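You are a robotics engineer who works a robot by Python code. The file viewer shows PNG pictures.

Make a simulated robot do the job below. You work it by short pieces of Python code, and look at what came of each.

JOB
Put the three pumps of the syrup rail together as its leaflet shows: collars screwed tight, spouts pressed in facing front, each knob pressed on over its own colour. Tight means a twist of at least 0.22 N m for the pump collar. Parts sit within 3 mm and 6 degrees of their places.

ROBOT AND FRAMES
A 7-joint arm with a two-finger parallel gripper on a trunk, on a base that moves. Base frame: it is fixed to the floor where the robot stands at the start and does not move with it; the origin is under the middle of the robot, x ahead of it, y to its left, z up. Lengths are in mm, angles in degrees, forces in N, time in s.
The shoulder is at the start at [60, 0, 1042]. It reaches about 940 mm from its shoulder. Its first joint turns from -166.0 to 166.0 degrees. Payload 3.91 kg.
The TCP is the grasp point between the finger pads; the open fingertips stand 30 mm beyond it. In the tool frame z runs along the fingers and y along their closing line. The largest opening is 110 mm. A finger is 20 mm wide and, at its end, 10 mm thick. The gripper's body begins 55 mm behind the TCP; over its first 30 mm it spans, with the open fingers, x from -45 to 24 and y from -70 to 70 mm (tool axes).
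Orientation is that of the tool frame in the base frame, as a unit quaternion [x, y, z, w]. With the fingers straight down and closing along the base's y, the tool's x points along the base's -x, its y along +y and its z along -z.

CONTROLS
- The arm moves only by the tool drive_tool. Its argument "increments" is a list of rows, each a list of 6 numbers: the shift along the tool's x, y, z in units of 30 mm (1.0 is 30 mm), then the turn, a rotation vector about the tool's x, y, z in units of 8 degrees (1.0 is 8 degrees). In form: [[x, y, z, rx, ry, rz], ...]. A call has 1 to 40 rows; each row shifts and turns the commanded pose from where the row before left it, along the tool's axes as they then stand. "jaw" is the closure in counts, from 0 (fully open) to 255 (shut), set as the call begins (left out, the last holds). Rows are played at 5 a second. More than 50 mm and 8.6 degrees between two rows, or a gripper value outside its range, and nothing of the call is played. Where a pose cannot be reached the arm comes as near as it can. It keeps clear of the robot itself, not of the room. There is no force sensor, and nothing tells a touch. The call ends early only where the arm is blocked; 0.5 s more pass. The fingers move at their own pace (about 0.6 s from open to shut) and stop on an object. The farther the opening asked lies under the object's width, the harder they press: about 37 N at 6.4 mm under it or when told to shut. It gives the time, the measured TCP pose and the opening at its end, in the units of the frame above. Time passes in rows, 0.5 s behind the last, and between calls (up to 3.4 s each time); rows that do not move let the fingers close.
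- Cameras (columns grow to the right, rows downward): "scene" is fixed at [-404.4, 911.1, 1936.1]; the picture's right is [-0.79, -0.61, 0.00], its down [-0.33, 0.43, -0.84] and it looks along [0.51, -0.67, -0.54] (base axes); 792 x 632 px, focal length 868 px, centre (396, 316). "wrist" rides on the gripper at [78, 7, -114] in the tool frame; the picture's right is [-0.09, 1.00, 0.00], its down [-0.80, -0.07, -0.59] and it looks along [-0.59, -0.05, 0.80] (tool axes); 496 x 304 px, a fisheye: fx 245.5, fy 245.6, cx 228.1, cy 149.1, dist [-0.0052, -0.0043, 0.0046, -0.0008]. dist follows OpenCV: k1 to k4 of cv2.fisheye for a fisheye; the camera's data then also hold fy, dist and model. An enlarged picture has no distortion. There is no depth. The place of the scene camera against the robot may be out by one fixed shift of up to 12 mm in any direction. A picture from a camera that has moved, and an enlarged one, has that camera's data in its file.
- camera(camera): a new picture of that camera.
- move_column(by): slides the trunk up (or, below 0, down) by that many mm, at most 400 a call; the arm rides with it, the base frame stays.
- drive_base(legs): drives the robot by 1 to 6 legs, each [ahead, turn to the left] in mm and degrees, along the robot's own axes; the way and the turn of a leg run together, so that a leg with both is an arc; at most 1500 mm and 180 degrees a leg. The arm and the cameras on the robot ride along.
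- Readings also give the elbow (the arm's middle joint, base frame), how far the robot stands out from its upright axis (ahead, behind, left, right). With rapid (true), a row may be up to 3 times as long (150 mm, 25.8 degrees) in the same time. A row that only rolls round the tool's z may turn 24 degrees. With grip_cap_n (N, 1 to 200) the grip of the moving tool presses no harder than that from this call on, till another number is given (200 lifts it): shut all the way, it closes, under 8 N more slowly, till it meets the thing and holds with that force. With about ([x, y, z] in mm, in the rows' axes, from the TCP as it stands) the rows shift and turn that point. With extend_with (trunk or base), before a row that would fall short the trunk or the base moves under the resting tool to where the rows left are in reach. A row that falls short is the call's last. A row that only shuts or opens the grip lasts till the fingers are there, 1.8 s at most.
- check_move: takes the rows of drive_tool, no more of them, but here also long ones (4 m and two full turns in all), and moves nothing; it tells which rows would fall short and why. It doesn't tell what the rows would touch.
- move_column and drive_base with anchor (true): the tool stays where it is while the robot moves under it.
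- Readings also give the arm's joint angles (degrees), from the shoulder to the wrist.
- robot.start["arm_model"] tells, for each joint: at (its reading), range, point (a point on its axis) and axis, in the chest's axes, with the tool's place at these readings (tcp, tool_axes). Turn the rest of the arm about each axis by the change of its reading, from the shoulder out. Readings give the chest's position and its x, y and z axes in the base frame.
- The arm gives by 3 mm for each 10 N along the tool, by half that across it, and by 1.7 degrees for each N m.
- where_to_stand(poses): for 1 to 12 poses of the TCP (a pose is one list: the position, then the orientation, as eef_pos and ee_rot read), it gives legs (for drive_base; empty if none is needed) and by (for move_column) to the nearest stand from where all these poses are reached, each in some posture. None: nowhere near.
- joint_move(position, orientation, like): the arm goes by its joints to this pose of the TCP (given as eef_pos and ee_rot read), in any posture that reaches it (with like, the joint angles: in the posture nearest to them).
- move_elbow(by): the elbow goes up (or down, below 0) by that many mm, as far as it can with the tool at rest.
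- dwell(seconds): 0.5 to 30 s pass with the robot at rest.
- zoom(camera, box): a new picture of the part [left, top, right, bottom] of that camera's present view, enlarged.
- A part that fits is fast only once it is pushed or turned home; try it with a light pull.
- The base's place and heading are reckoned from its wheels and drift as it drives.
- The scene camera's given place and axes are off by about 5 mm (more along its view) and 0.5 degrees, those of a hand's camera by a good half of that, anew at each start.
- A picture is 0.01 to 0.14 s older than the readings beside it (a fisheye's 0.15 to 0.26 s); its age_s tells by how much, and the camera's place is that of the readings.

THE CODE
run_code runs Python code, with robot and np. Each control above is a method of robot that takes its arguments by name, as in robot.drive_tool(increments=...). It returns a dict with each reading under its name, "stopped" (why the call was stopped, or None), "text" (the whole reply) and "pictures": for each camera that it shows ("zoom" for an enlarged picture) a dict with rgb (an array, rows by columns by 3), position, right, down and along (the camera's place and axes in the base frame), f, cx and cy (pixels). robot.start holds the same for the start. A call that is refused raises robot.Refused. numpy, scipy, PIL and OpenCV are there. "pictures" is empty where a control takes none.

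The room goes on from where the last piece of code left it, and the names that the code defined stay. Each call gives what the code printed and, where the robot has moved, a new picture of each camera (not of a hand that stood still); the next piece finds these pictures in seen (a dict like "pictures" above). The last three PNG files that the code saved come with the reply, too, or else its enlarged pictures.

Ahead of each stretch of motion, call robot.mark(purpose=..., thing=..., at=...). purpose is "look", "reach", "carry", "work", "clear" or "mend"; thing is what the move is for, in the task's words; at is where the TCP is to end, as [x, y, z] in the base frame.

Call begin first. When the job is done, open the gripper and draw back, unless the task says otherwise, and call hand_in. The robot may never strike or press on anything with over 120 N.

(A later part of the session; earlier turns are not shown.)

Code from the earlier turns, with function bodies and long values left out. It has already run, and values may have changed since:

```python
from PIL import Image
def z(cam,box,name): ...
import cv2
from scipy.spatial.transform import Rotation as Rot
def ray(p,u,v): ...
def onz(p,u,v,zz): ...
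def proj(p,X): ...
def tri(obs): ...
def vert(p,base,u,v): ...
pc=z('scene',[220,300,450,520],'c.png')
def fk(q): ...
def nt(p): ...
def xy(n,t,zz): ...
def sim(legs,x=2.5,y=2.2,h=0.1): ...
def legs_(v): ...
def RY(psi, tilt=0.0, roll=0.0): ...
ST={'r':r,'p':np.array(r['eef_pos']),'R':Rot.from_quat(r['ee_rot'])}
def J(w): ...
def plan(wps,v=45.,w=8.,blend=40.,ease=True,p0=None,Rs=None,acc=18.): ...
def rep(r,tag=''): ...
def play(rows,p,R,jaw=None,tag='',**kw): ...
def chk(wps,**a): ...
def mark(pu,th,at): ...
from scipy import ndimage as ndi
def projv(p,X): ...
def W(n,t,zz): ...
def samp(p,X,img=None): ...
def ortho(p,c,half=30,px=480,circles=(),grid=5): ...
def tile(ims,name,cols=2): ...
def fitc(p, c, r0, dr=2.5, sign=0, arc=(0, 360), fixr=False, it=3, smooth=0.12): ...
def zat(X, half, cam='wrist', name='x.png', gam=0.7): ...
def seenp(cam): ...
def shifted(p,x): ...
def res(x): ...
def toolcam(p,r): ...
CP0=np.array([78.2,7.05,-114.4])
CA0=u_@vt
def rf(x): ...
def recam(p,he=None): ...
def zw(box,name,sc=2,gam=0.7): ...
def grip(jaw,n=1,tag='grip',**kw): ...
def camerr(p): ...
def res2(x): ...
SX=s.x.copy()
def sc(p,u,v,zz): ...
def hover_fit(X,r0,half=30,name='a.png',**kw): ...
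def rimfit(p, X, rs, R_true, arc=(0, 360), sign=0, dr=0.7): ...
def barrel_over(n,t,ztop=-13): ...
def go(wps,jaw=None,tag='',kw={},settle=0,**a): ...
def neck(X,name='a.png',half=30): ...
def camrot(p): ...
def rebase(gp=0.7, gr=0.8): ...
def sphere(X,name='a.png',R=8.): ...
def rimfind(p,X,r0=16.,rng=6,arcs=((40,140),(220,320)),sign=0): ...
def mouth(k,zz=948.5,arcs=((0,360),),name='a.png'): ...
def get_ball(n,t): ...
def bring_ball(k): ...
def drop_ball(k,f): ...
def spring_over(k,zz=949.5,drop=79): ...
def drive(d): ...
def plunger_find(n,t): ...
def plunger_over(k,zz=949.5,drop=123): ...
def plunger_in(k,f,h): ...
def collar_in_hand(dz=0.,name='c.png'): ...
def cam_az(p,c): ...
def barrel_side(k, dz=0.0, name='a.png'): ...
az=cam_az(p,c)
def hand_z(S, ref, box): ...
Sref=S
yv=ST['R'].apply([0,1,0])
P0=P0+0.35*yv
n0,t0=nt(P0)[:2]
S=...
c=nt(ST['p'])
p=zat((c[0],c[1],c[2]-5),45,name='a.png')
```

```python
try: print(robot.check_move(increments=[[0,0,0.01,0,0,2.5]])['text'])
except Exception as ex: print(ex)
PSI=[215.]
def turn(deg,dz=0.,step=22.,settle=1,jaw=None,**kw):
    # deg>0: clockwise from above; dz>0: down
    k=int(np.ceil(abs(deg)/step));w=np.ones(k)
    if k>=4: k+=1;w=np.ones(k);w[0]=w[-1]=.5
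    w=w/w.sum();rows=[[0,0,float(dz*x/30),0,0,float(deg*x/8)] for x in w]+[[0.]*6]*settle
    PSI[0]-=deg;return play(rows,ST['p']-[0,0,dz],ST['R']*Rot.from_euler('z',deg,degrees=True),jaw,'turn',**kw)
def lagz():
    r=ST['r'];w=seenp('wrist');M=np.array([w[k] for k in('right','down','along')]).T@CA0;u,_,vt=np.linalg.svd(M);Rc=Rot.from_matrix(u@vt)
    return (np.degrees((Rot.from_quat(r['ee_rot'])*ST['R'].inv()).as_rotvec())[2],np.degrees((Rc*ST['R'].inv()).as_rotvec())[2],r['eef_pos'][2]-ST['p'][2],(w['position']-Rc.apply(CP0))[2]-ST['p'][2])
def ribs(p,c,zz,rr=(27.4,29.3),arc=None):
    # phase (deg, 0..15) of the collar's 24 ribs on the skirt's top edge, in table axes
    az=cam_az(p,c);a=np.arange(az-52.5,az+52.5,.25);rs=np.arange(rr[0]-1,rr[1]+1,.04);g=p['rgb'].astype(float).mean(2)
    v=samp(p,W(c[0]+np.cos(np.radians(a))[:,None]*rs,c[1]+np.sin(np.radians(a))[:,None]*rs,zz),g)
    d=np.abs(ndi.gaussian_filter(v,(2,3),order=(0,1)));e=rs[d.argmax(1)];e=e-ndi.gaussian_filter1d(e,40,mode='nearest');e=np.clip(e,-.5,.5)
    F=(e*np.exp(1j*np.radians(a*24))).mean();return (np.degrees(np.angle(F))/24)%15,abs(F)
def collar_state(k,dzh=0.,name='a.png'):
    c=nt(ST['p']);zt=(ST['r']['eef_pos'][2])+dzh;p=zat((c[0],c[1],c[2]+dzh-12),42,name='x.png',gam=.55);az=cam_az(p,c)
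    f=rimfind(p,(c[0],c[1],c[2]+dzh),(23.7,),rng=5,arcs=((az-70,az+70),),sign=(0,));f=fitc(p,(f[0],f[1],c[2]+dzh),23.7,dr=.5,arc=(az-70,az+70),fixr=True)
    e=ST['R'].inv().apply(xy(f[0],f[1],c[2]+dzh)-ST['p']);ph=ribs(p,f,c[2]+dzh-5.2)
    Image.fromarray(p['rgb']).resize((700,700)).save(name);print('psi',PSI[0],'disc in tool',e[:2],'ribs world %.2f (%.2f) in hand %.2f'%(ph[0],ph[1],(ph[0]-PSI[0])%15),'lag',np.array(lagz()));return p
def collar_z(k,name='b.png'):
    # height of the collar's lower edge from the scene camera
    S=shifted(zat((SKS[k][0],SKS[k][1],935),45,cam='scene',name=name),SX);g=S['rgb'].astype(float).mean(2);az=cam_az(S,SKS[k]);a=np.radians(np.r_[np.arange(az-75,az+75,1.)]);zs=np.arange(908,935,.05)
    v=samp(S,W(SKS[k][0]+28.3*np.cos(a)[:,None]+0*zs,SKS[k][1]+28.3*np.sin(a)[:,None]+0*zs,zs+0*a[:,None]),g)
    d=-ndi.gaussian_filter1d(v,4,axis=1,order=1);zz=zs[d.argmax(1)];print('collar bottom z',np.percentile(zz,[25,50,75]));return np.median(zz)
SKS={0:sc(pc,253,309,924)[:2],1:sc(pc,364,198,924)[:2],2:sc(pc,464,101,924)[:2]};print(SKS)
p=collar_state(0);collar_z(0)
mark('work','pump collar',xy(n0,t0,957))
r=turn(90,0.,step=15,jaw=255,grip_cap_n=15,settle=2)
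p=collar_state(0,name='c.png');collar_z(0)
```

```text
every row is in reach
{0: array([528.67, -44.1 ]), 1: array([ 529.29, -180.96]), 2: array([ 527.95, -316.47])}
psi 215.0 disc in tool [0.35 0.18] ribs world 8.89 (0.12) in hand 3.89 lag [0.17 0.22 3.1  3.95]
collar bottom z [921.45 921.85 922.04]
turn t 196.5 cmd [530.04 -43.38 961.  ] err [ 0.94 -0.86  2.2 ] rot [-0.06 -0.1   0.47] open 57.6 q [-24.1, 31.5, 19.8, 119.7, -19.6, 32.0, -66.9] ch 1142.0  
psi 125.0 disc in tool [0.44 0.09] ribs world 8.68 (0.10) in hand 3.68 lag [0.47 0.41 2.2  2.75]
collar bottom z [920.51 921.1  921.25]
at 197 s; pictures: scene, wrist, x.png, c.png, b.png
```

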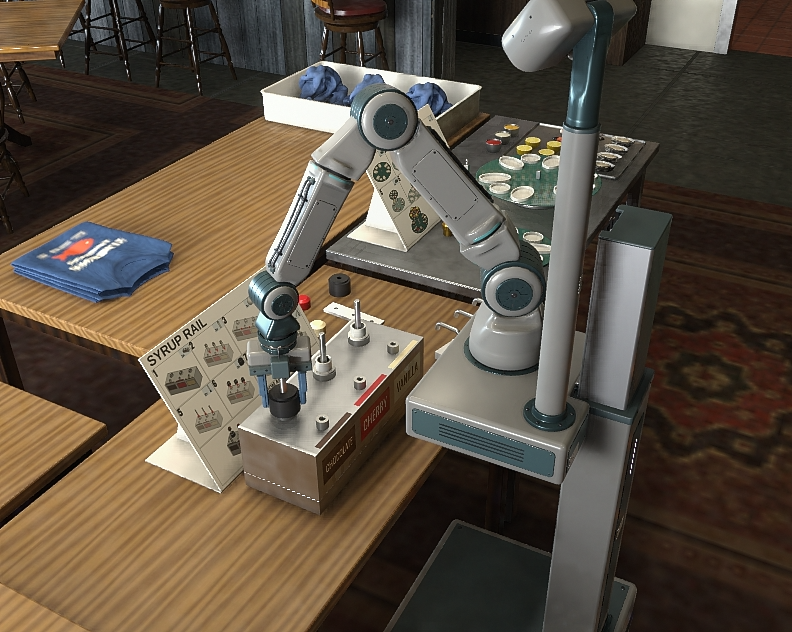

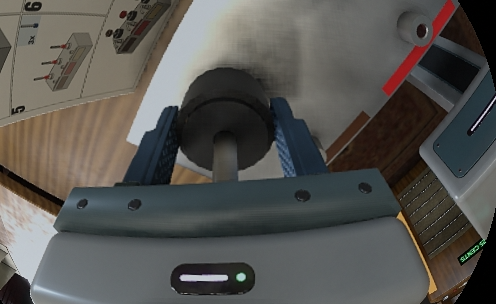

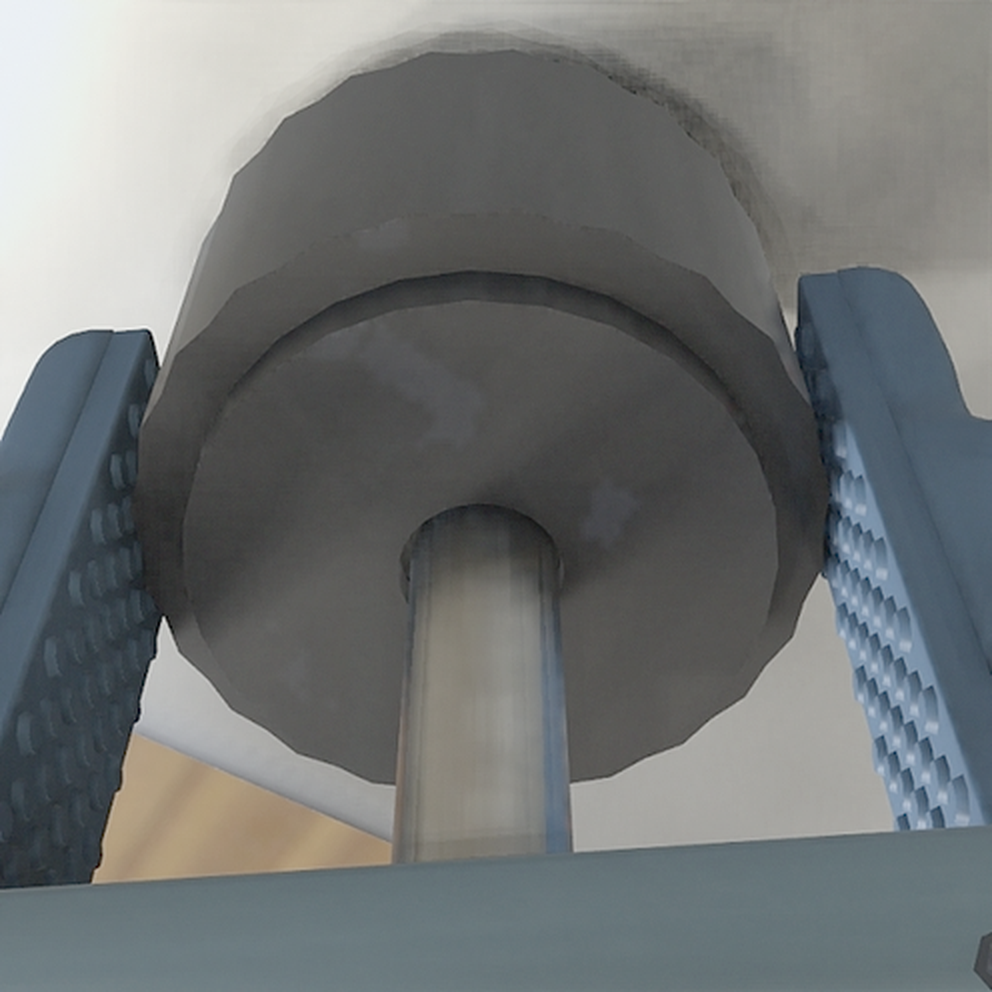

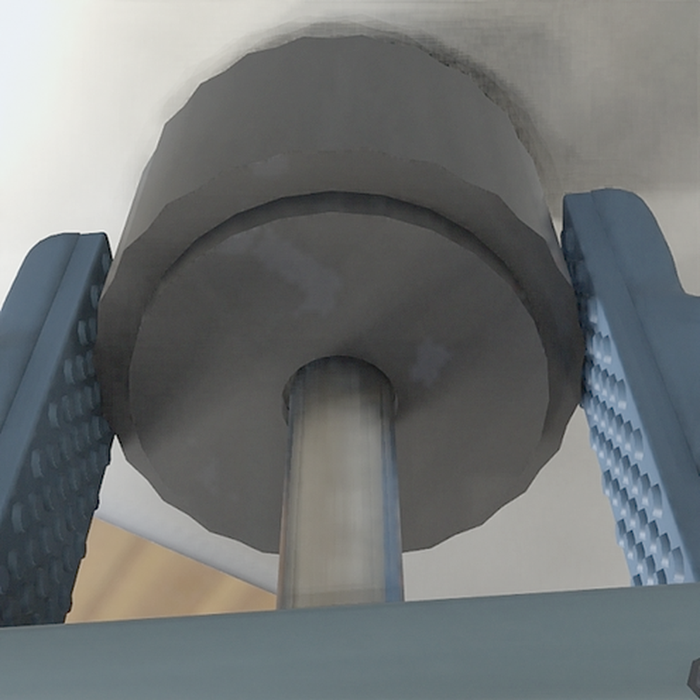

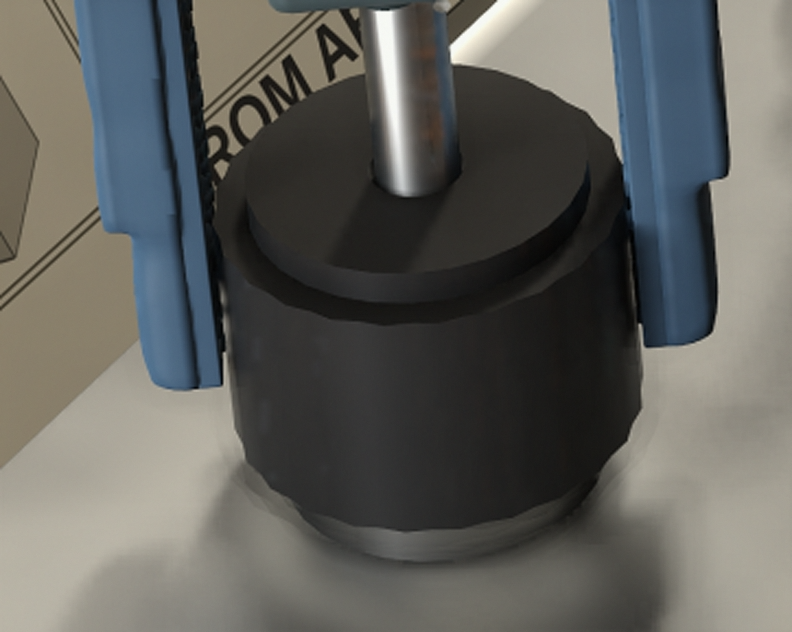

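```python
r=turn(221,1.5,settle=2);print(r.get("joints allow a turn about the tool's z of"))
p=collar_state(0,name='c.png');collar_z(0)
```

```text
turn t 199.5 cmd [530.04 -43.38 959.5 ] err [ 1.04 -2.1   2.8 ] rot [-0.02 -0.16  0.39] open 57.6 q [-69.8, 35.5, -35.8, 119.8, 35.7, 35.6, 105.3] ch 1142.6  
[90.0, -360.0]
psi -96.0 disc in tool [5.41 4.01] ribs world 5.39 (0.08) in hand 11.39 lag [0.39 0.31 2.8  1.71]
collar bottom z [918.   919.05 919.4 ]
at 199 s; pictures: scene, wrist, x.png, c.png, b.png
```

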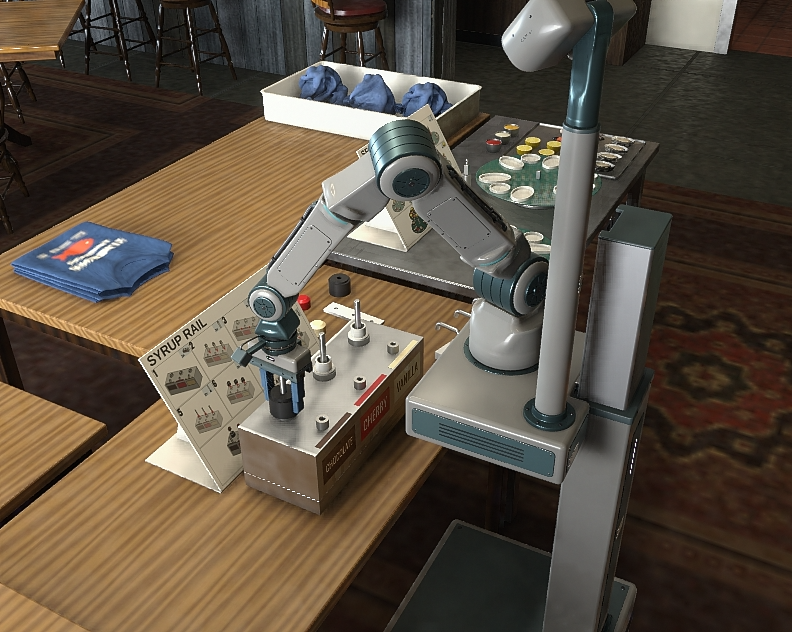

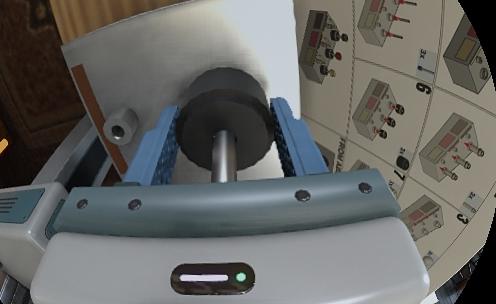

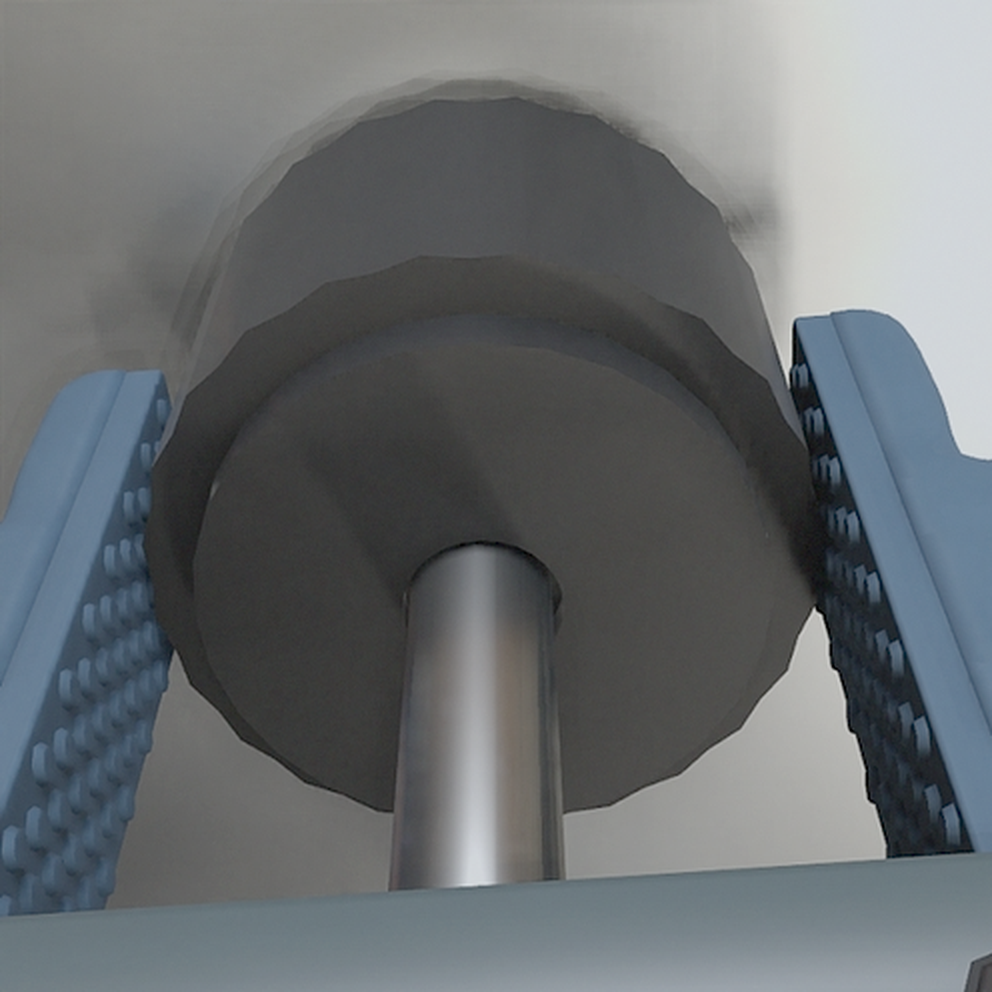

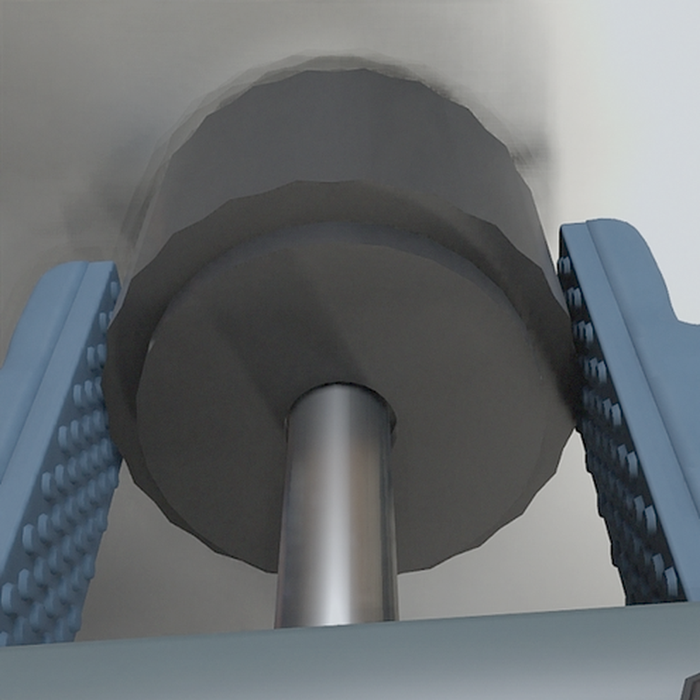

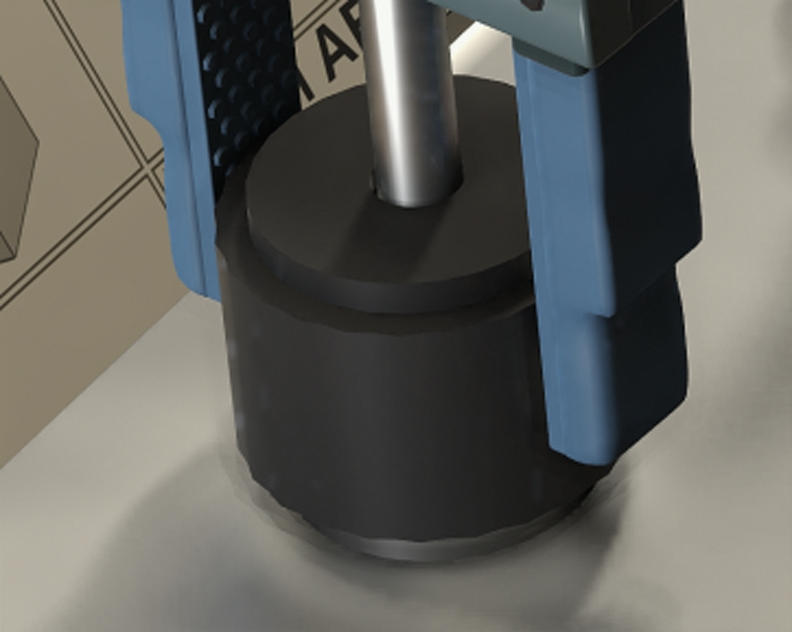

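```python
def collar_fit(p,c,ztop,rng=3,zr=3):
    az=cam_az(p,c);g=p['rgb'].astype(float).mean(2);G=np.hypot(ndi.gaussian_filter(g,1.6,order=(0,1)),ndi.gaussian_filter(g,1.6,order=(1,0)));G=np.minimum(G,1.2);G=ndi.gaussian_filter(G,1.5)
    pts=[]
    for rr,dz,A in((6.58,0,75),(23.65,0,75),(23.65,-5.1,60),(28.25,-5.1,65),(28.25,-42,55)):
        a=np.radians(np.linspace(az-A,az+A,45));pts.append(np.c_[rr*np.cos(a),rr*np.sin(a),dz+0*a])
    a=np.radians(np.r_[az+110:az+150:20j,az-150:az-110:20j]);pts.append(np.c_[28.25*np.cos(a),28.25*np.sin(a),-5.1+0*a]);pts=np.vstack(pts)
    best=np.array([c[0],c[1],ztop])
    for R_,Z_,s_ in((rng,zr,.3),(.4,.6,.1)):
        dn,dt,dz=np.meshgrid(np.arange(-R_,R_+.01,s_),np.arange(-R_,R_+.01,s_),np.arange(-Z_,Z_+.01,s_*1.5),indexing='ij')
        v=samp(p,W(best[0]+dn[...,None]+pts[:,0],best[1]+dt[...,None]+pts[:,1],best[2]+dz[...,None]+pts[:,2]),G).mean(-1);i=np.unravel_index(v.argmax(),v.shape);best=best+[dn[i],dt[i],dz[i]]
    return best,v.max()
def ribs2(p,Y):
    az=cam_az(p,Y);g=p['rgb'].astype(float).mean(2);a=np.arange(az-45,az+45,.25);rs=np.arange(27.2,29.3,.03)
    v=samp(p,W(Y[0]+np.cos(np.radians(a))[:,None]*rs,Y[1]+np.sin(np.radians(a))[:,None]*rs,Y[2]-42),g)
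    d=ndi.gaussian_filter(v,(1.5,3),order=(0,1));e=rs[d.argmax(1)];e=e-np.polyval(np.polyfit(a-az,e,2),a-az);e=np.clip(e,-.5,.5)
    F=(e*np.exp(1j*np.radians(a*24))).mean();return (np.degrees(np.angle(F))/24)%15,abs(F)
def collar_state(k,dzh=0.,name='a.png'):
    c=nt(ST['p']);p=zat((c[0],c[1],c[2]+dzh-14),44,name='x.png',gam=.55);Y,sc_=collar_fit(p,c,c[2]+dzh)
    e=ST['R'].inv().apply(xy(*Y)-ST['p']);ph=ribs2(p,Y)
    Image.fromarray(p['rgb']).resize((700,700)).save(name);print('psi',PSI[0],'collar',Y,'%.2f'%sc_,'in tool',e,'ribs world %.2f (%.2f) in hand %.2f'%(ph[0],ph[1],(ph[0]-PSI[0])%15),'lag',np.array(lagz()));return p,Y,ph[0]
p,Y,ph=collar_state(0)
r=grip(J(70),n=1,grip_cap_n=200)
r=turn(-326,-10.5,step=23.5,settle=2)
p,Y,ph=collar_state(0,-9,name='c.png');collar_z(0)
```

```text
psi -96.0 collar [530.24 -42.68 960.1 ] 0.98 in tool [ 0.72  0.13 -0.6 ] ribs world 12.68 (0.08) in hand 3.68 lag [0.39 0.31 2.8  1.71]
grip t 200.0 cmd [530.04 -43.38 959.5 ] err [ 1.12  0.22 -0.9 ] rot [0.   0.   0.23] open 69.7 q [-69.7, 35.8, -35.6, 119.8, 35.9, 35.4, 105.1] ch 1142.4  
turn t 203.5 cmd [530.04 -43.38 970.  ] err [ 0.84 -0.85  0.2 ] rot [-0.4   0.1   0.25] open 69.7 q [-4.8, 37.6, 44.7, 119.6, -42.3, 40.1, -152.0] ch 1142.4  
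psi 230.0 collar [531.54 -42.98 961.75] 1.06 in tool [1.27 0.89 8.25] ribs world 13.82 (0.09) in hand 8.82 lag [ 0.25  0.33  0.2  -0.29]
collar bottom z [918.3  919.15 919.4 ]
at 204 s; pictures: scene, wrist, x.png, c.png, b.png
```

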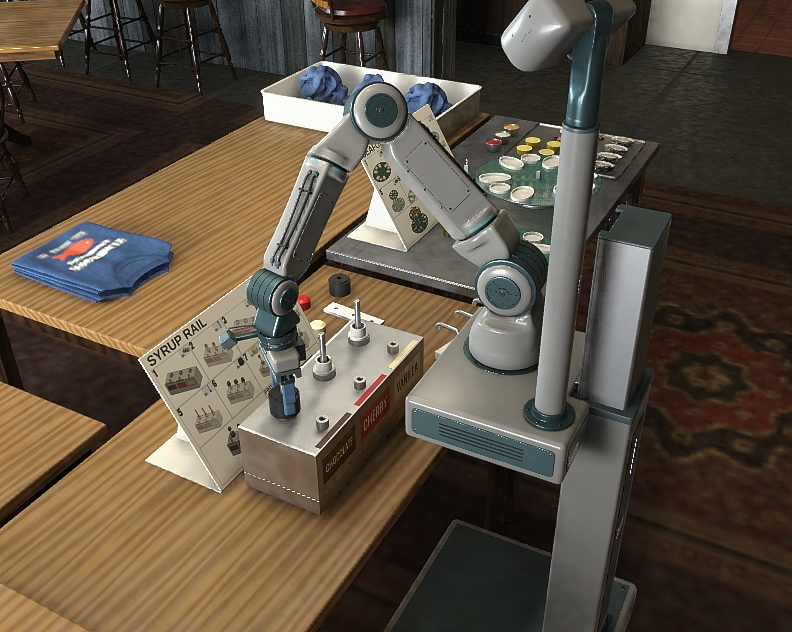

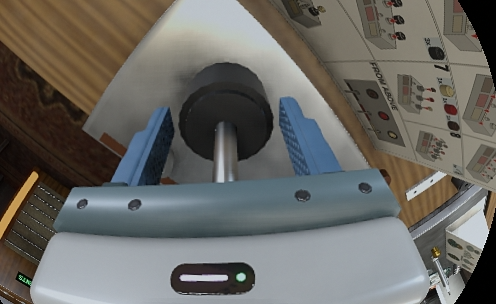

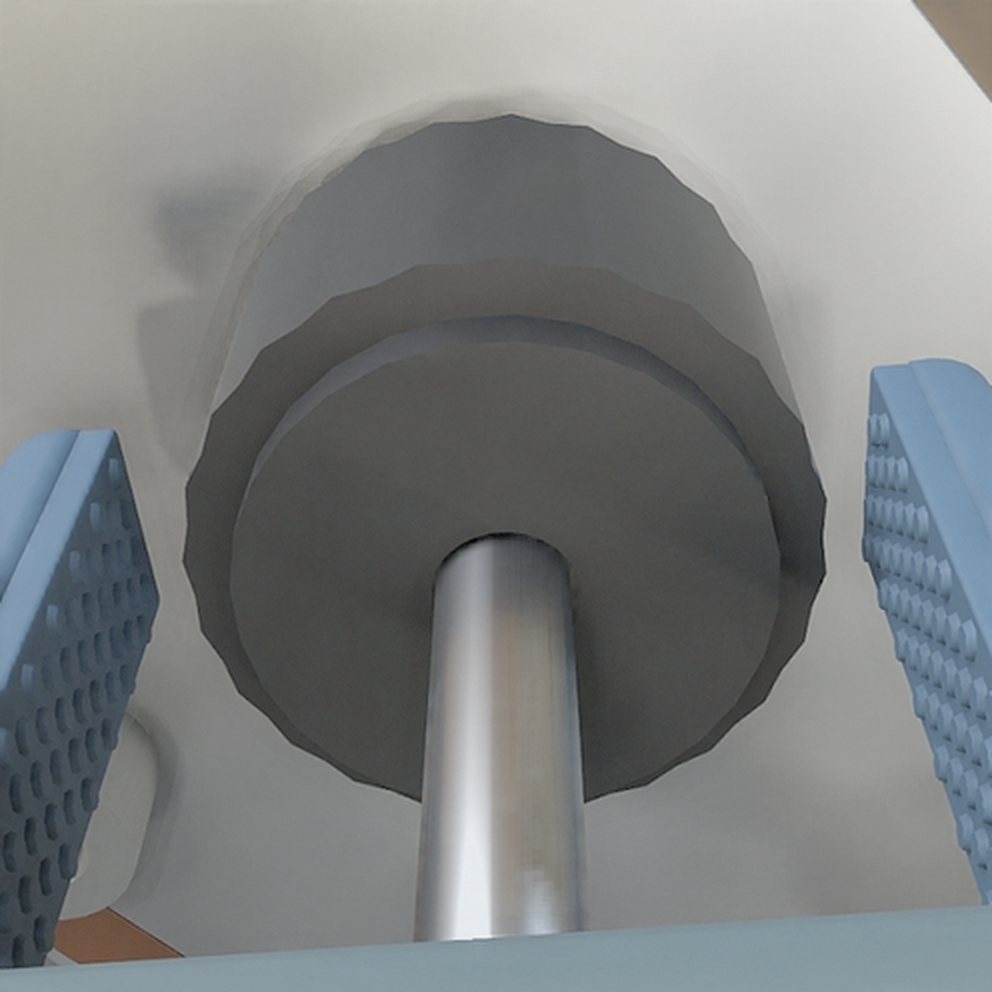

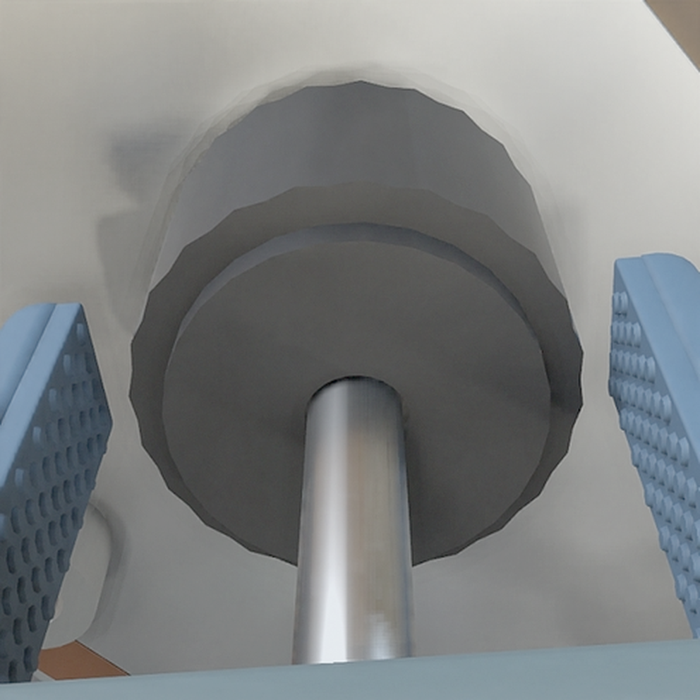

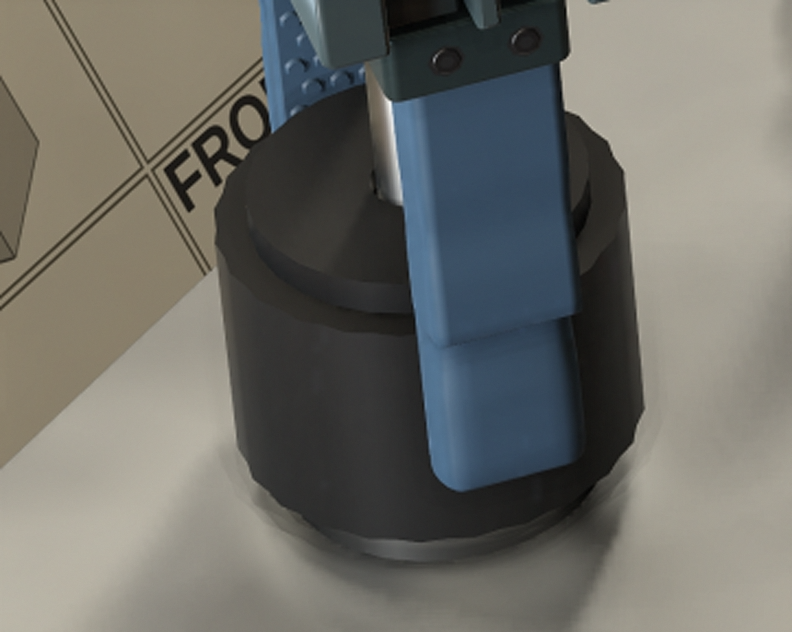

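```python
def regrip(Y,cap=15):
    c=nt(ST['p']);r=go([(xy(c[0]+.85*(Y[0]-c[0]),c[1]+.85*(Y[1]-c[1]),c[2]),None)],jaw=255,kw=dict(grip_cap_n=cap),settle=3)
    if r['opening']>59: r=grip(255)
    assert 55<r['opening']<59
regrip(Y)
p,Y,ph=collar_state(0,-8.3)
r=turn(352,2.9,step=23.5,settle=2)
p,Y,ph=collar_state(0,-8.3,name='c.png');collar_z(0)
```

```text
t 204.6 cmd [531.32 -43.04 970.  ] err [0.16 1.15 0.5 ] rot [-0.4   0.1   0.25] open 55.8 q [-4.9, 37.8, 44.6, 119.3, -42.3, 40.3, -152.1] ch 1142.4  
psi 230.0 collar [531.12 -43.64 962.  ] 1.06 in tool [-0.59  0.23  8.  ] ribs world 13.37 (0.09) in hand 8.37 lag [0.25 0.29 0.5  0.94]
turn t 208.4 cmd [531.32 -43.04 967.1 ] err [ 1.01 -1.02  0.  ] rot [ 0.1   0.05 -0.09] open 55.5 q [-74.3, 36.8, -41.7, 119.6, 40.0, 38.5, 127.9] ch 1141.5  
psi -122.0 collar [531.22 -43.34 958.65] 1.00 in tool [-0.31  0.07  8.45] ribs world 5.53 (0.10) in hand 7.53 lag [-0.09  0.06  0.    1.14]
collar bottom z [912.26 915.42 916.3 ]
at 208 s; pictures: scene, wrist, x.png, c.png, b.png
```

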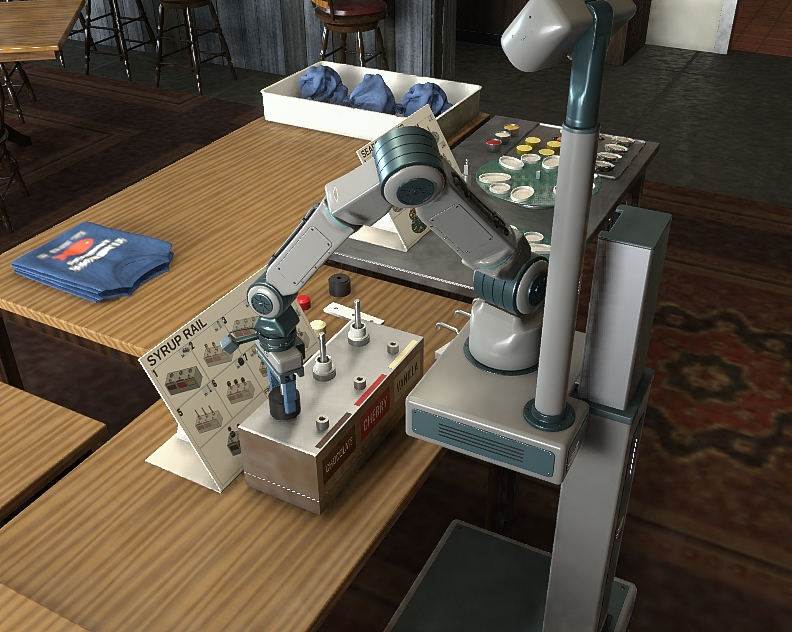

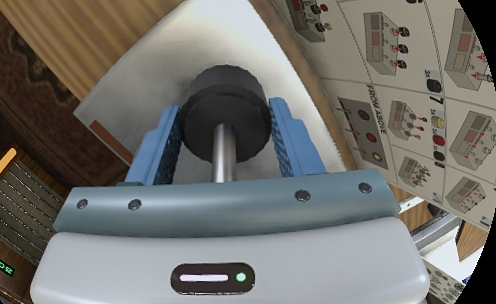

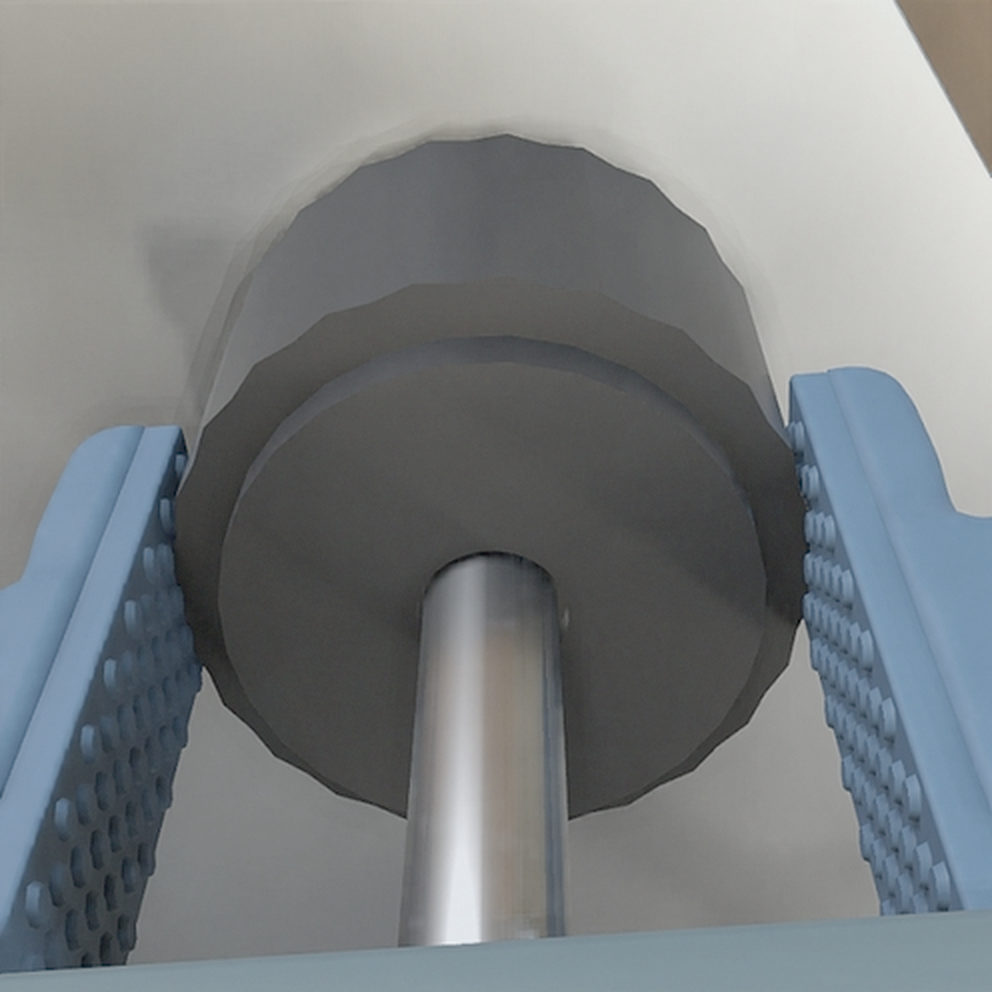

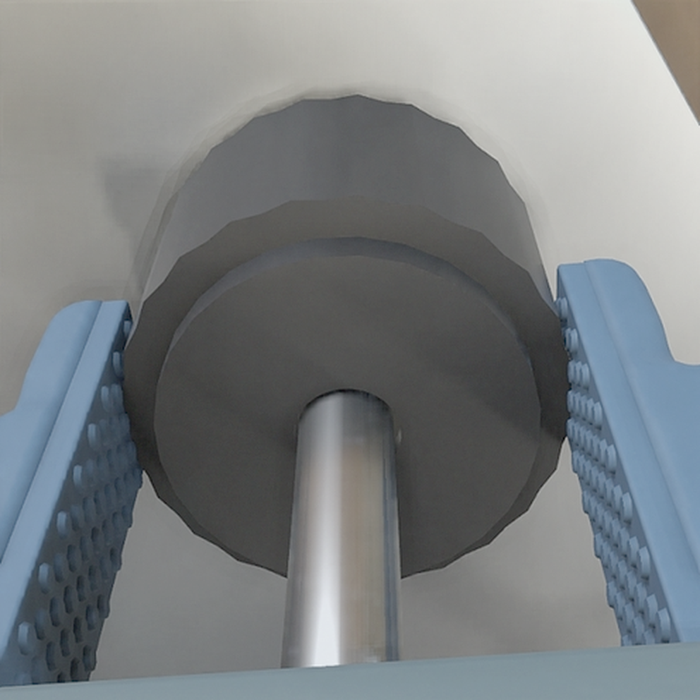

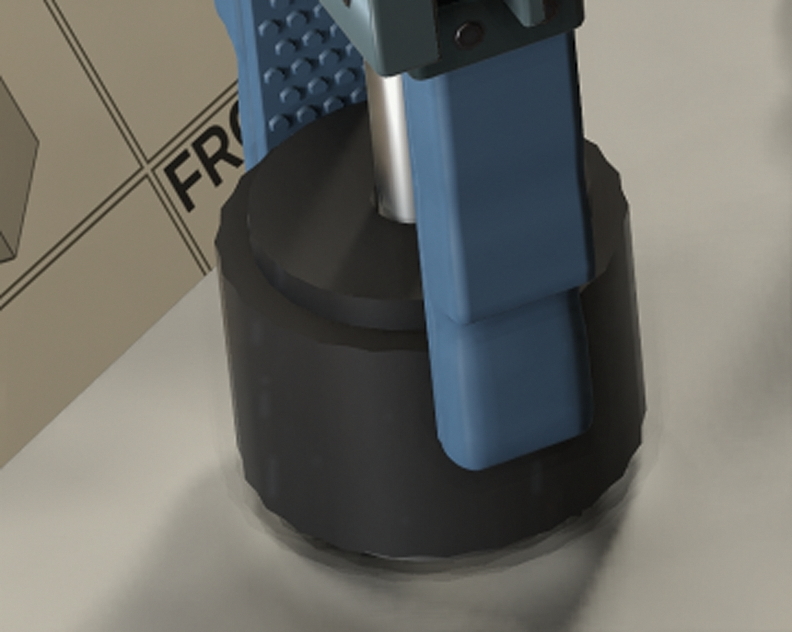

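```python
r=grip(J(70),n=1,grip_cap_n=200)
r=turn(-352,0,step=23.5,settle=2)
p,Y,ph=collar_state(0,-8.3)
regrip(Y,9)
p,Y,ph=collar_state(0,-8.3)
r=turn(352,2.9,step=23.5,settle=2)
p,Y,ph=collar_state(0,-8.3,name='c.png');collar_z(0)
```

```text
grip t 208.9 cmd [531.32 -43.04 967.1 ] err [ 0.06 -1.27  0.2 ] rot [-0.47 -0.08  0.07] open 69.4 q [-74.8, 36.9, -42.1, 119.7, 39.6, 38.4, 128.4] ch 1141.5  
turn t 213.0 cmd [531.32 -43.04 967.1 ] err [ 1.27 -0.05  1.6 ] rot [-0.18 -0.19  0.5 ] open 69.4 q [-4.5, 38.3, 45.1, 119.4, -43.4, 40.2, -151.4] ch 1141.7  
psi 230.0 collar [531.72 -43.54 958.8 ] 1.04 in tool [-0.13  0.63  8.3 ] ribs world 5.17 (0.12) in hand 0.17 lag [0.5  0.51 1.6  0.29]
 t 215.0 cmd [531.66 -43.47 967.1 ] err [ 0.56 -0.68 -0.4 ] rot [-0.32 -0.12  0.6 ] open 57.0 q [-4.3, 38.3, 45.2, 119.7, -43.4, 40.0, -151.5] ch 1141.7  
psi 230.0 collar [531.96 -43.27 959.1 ] 1.05 in tool [0.35 0.1  8.  ] ribs world 5.55 (0.11) in hand 0.55 lag [ 0.6   0.54 -0.4   1.02]
turn t 218.9 cmd [531.66 -43.47 964.2 ] err [1.1  0.14 0.8 ] rot [-0.09  0.21 -0.18] open 56.9 q [-74.2, 37.3, -41.8, 119.6, 40.8, 38.4, 127.4] ch 1142.0  
psi -122.0 collar [531.96 -43.07 955.75] 1.00 in tool [0.5  0.04 8.45] ribs world 12.15 (0.11) in hand 14.15 lag [-0.18 -0.06  0.8   1.26]
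collar bottom z [911.65 913.1  913.5 ]
at 219 s; pictures: scene, wrist, x.png, c.png, b.png
```

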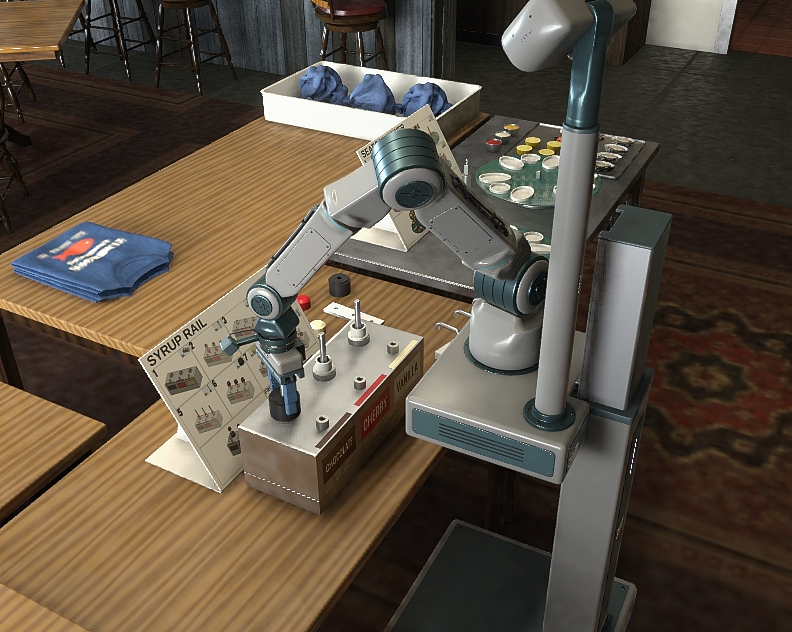

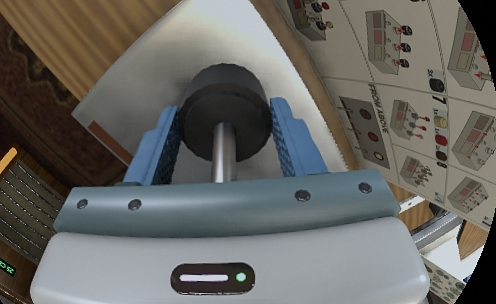

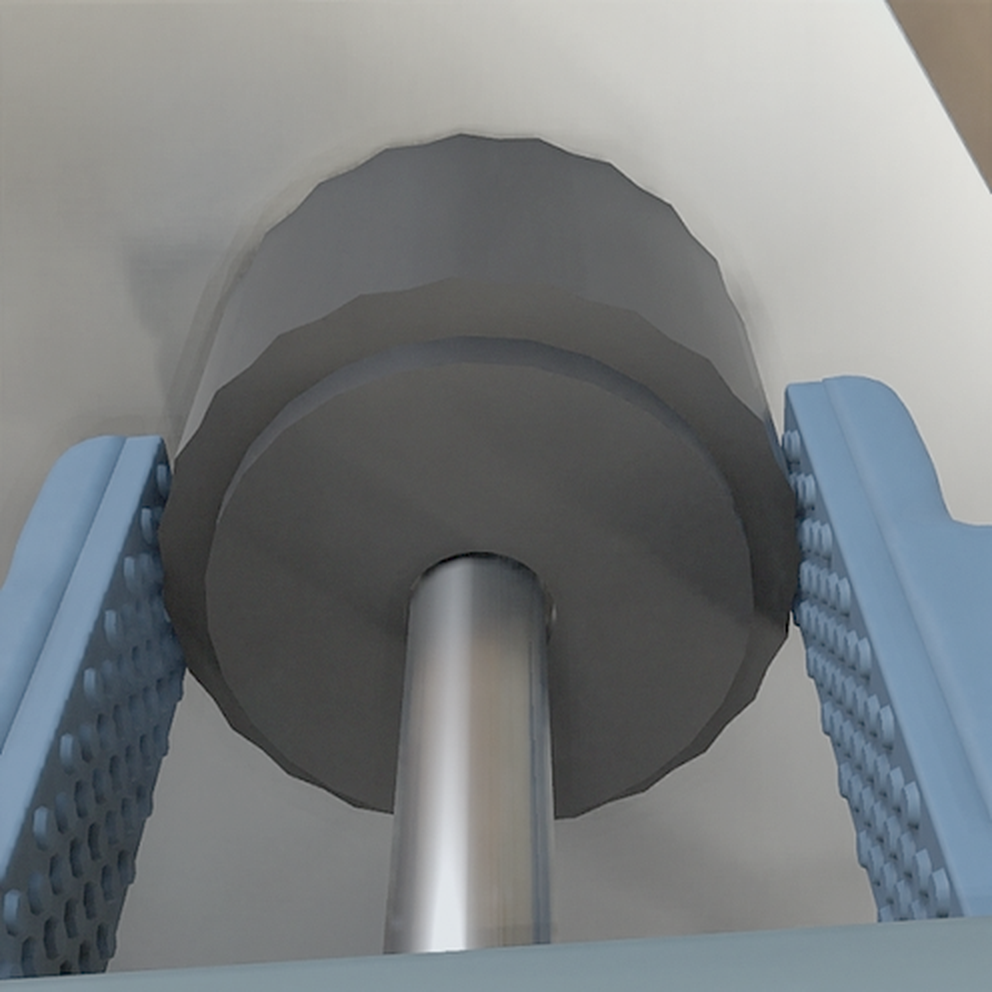

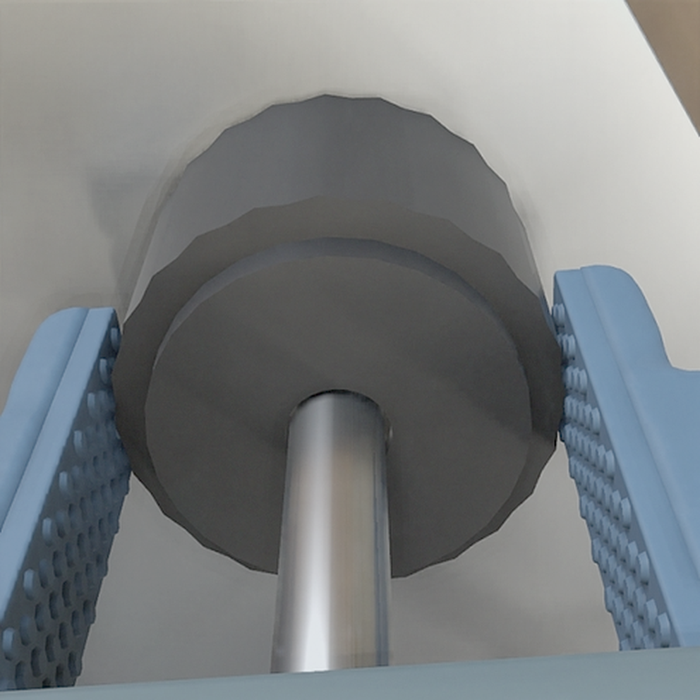

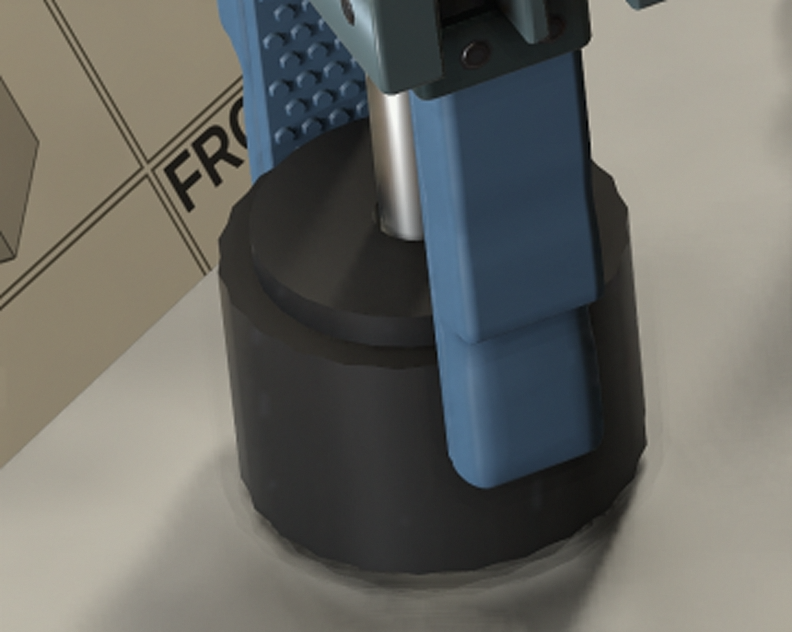

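```python
r=grip(J(70),n=1,grip_cap_n=200)
r=turn(-180,0,step=23.5,settle=2)
p,Y,ph=collar_state(0,-8.3)
regrip(Y,9)
p,Y,ph=collar_state(0,-8.3)
r=turn(48,0.4,step=16,settle=2)
p,Y,ph0=collar_state(0,-8.3)
for i in range(8):
    r=turn(10,0.05,step=5,settle=1)
    p,Y,ph=collar_state(0,-8.3,name='c.png');d=(ph0-ph+2)%15-2;ph0=ph;print('   collar turned',d)
    if d<6 or np.mean(lagz()[:2])>1.0: break
collar_z(0)
```

```text
grip t 219.4 cmd [531.66 -43.47 964.2 ] err [ 1.25 -0.19  1.1 ] rot [-0.41  0.07  0.07] open 70.1 q [-74.5, 37.6, -42.1, 119.3, 40.3, 38.5, 127.6] ch 1142.0  
turn t 221.7 cmd [531.66 -43.47 964.2 ] err [ 0.62  0.32 -0.1 ] rot [-0.16 -0.2   0.48] open 70.1 q [-37.9, 30.1, 3.2, 119.5, -3.6, 30.5, -14.1] ch 1141.9  
psi 58.0 collar [529.16 -44.47 956.8 ] 1.04 in tool [2.17 1.59 7.4 ] ribs world 12.53 (0.07) in hand 14.53 lag [ 0.48  0.51 -0.1  -1.23]
 t 223.2 cmd [529.53 -44.32 964.2 ] err [ 1.84  0.01 -0.6 ] rot [-0.16 -0.2   0.48] open 57.2 q [-38.0, 29.9, 3.1, 120.1, -3.6, 30.2, -14.0] ch 1141.9  
psi 58.0 collar [529.13 -44.82 956.95] 1.06 in tool [0.64 0.07 7.25] ribs world 12.28 (0.08) in hand 14.28 lag [ 0.48  0.35 -0.6  -1.35]
turn t 224.3 cmd [529.53 -44.32 963.8 ] err [ 1.61  0.45 -0.5 ] rot [-0.23  0.11 -0.05] open 57.2 q [-47.6, 30.2, -8.5, 120.0, 8.5, 30.5, 23.4] ch 1141.8  
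psi 10.0 collar [528.93 -44.32 956.25] 1.05 in tool [0.59 0.1  7.55] ribs world 8.65 (0.08) in hand 13.65 lag [-0.05  0.11 -0.5   0.23]
turn t 225.1 cmd [529.53 -44.32 963.75] err [ 1.46  0.17 -0.05] rot [-0.21  0.25  0.02] open 57.0 q [-51.5, 30.4, -13.1, 120.0, 12.9, 31.1, 29.6] ch 1141.4  
psi 0.0 collar [529.03 -44.22 955.9 ] 1.01 in tool [0.5  0.1  7.85] ribs world 13.61 (0.10) in hand 13.61 lag [ 0.02  0.05 -0.05  0.66]
   collar turned 10.038572860667198
turn t 225.9 cmd [529.53 -44.32 963.7 ] err [1.38 0.29 0.2 ] rot [-0.43  0.19  0.73] open 57.2 q [-53.6, 30.8, -15.6, 119.8, 14.9, 31.6, 37.2] ch 1141.4  
psi -10.0 collar [528.83 -44.22 956.  ] 1.02 in tool [ 0.71 -0.02  7.7 ] ribs world 4.38 (0.10) in hand 14.38 lag [ 0.73  0.69  0.2  -0.23]
   collar turned 9.225600394297182
turn t 226.7 cmd [529.53 -44.32 963.65] err [ 1.97 -0.42  0.65] rot [-0.22  0.06  0.52] open 57.7 q [-55.5, 31.0, -18.0, 119.8, 17.3, 31.9, 45.1] ch 1141.4  
psi -20.0 collar [528.13 -43.72 955.05] 1.04 in tool [1.52 0.08 8.6 ] ribs world 12.79 (0.14) in hand 2.79 lag [0.52 0.55 0.65 1.12]
   collar turned 6.590408392791662
turn t 227.5 cmd [529.53 -44.32 963.6 ] err [ 2.06 -0.54  1.3 ] rot [-0.25 -0.03  0.69] open 57.8 q [-57.7, 31.2, -20.5, 120.0, 19.5, 32.0, 53.0] ch 1141.4  
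psi -30.0 collar [528.73 -43.72 954.55] 1.07 in tool [0.99 0.12 9.05] ribs world 10.81 (0.11) in hand 10.81 lag [0.69 0.68 1.3  0.17]
   collar turned 1.9841408970690892
collar bottom z [912.2  912.75 912.99]
at 227 s; pictures: scene, wrist, x.png, c.png, b.png
```

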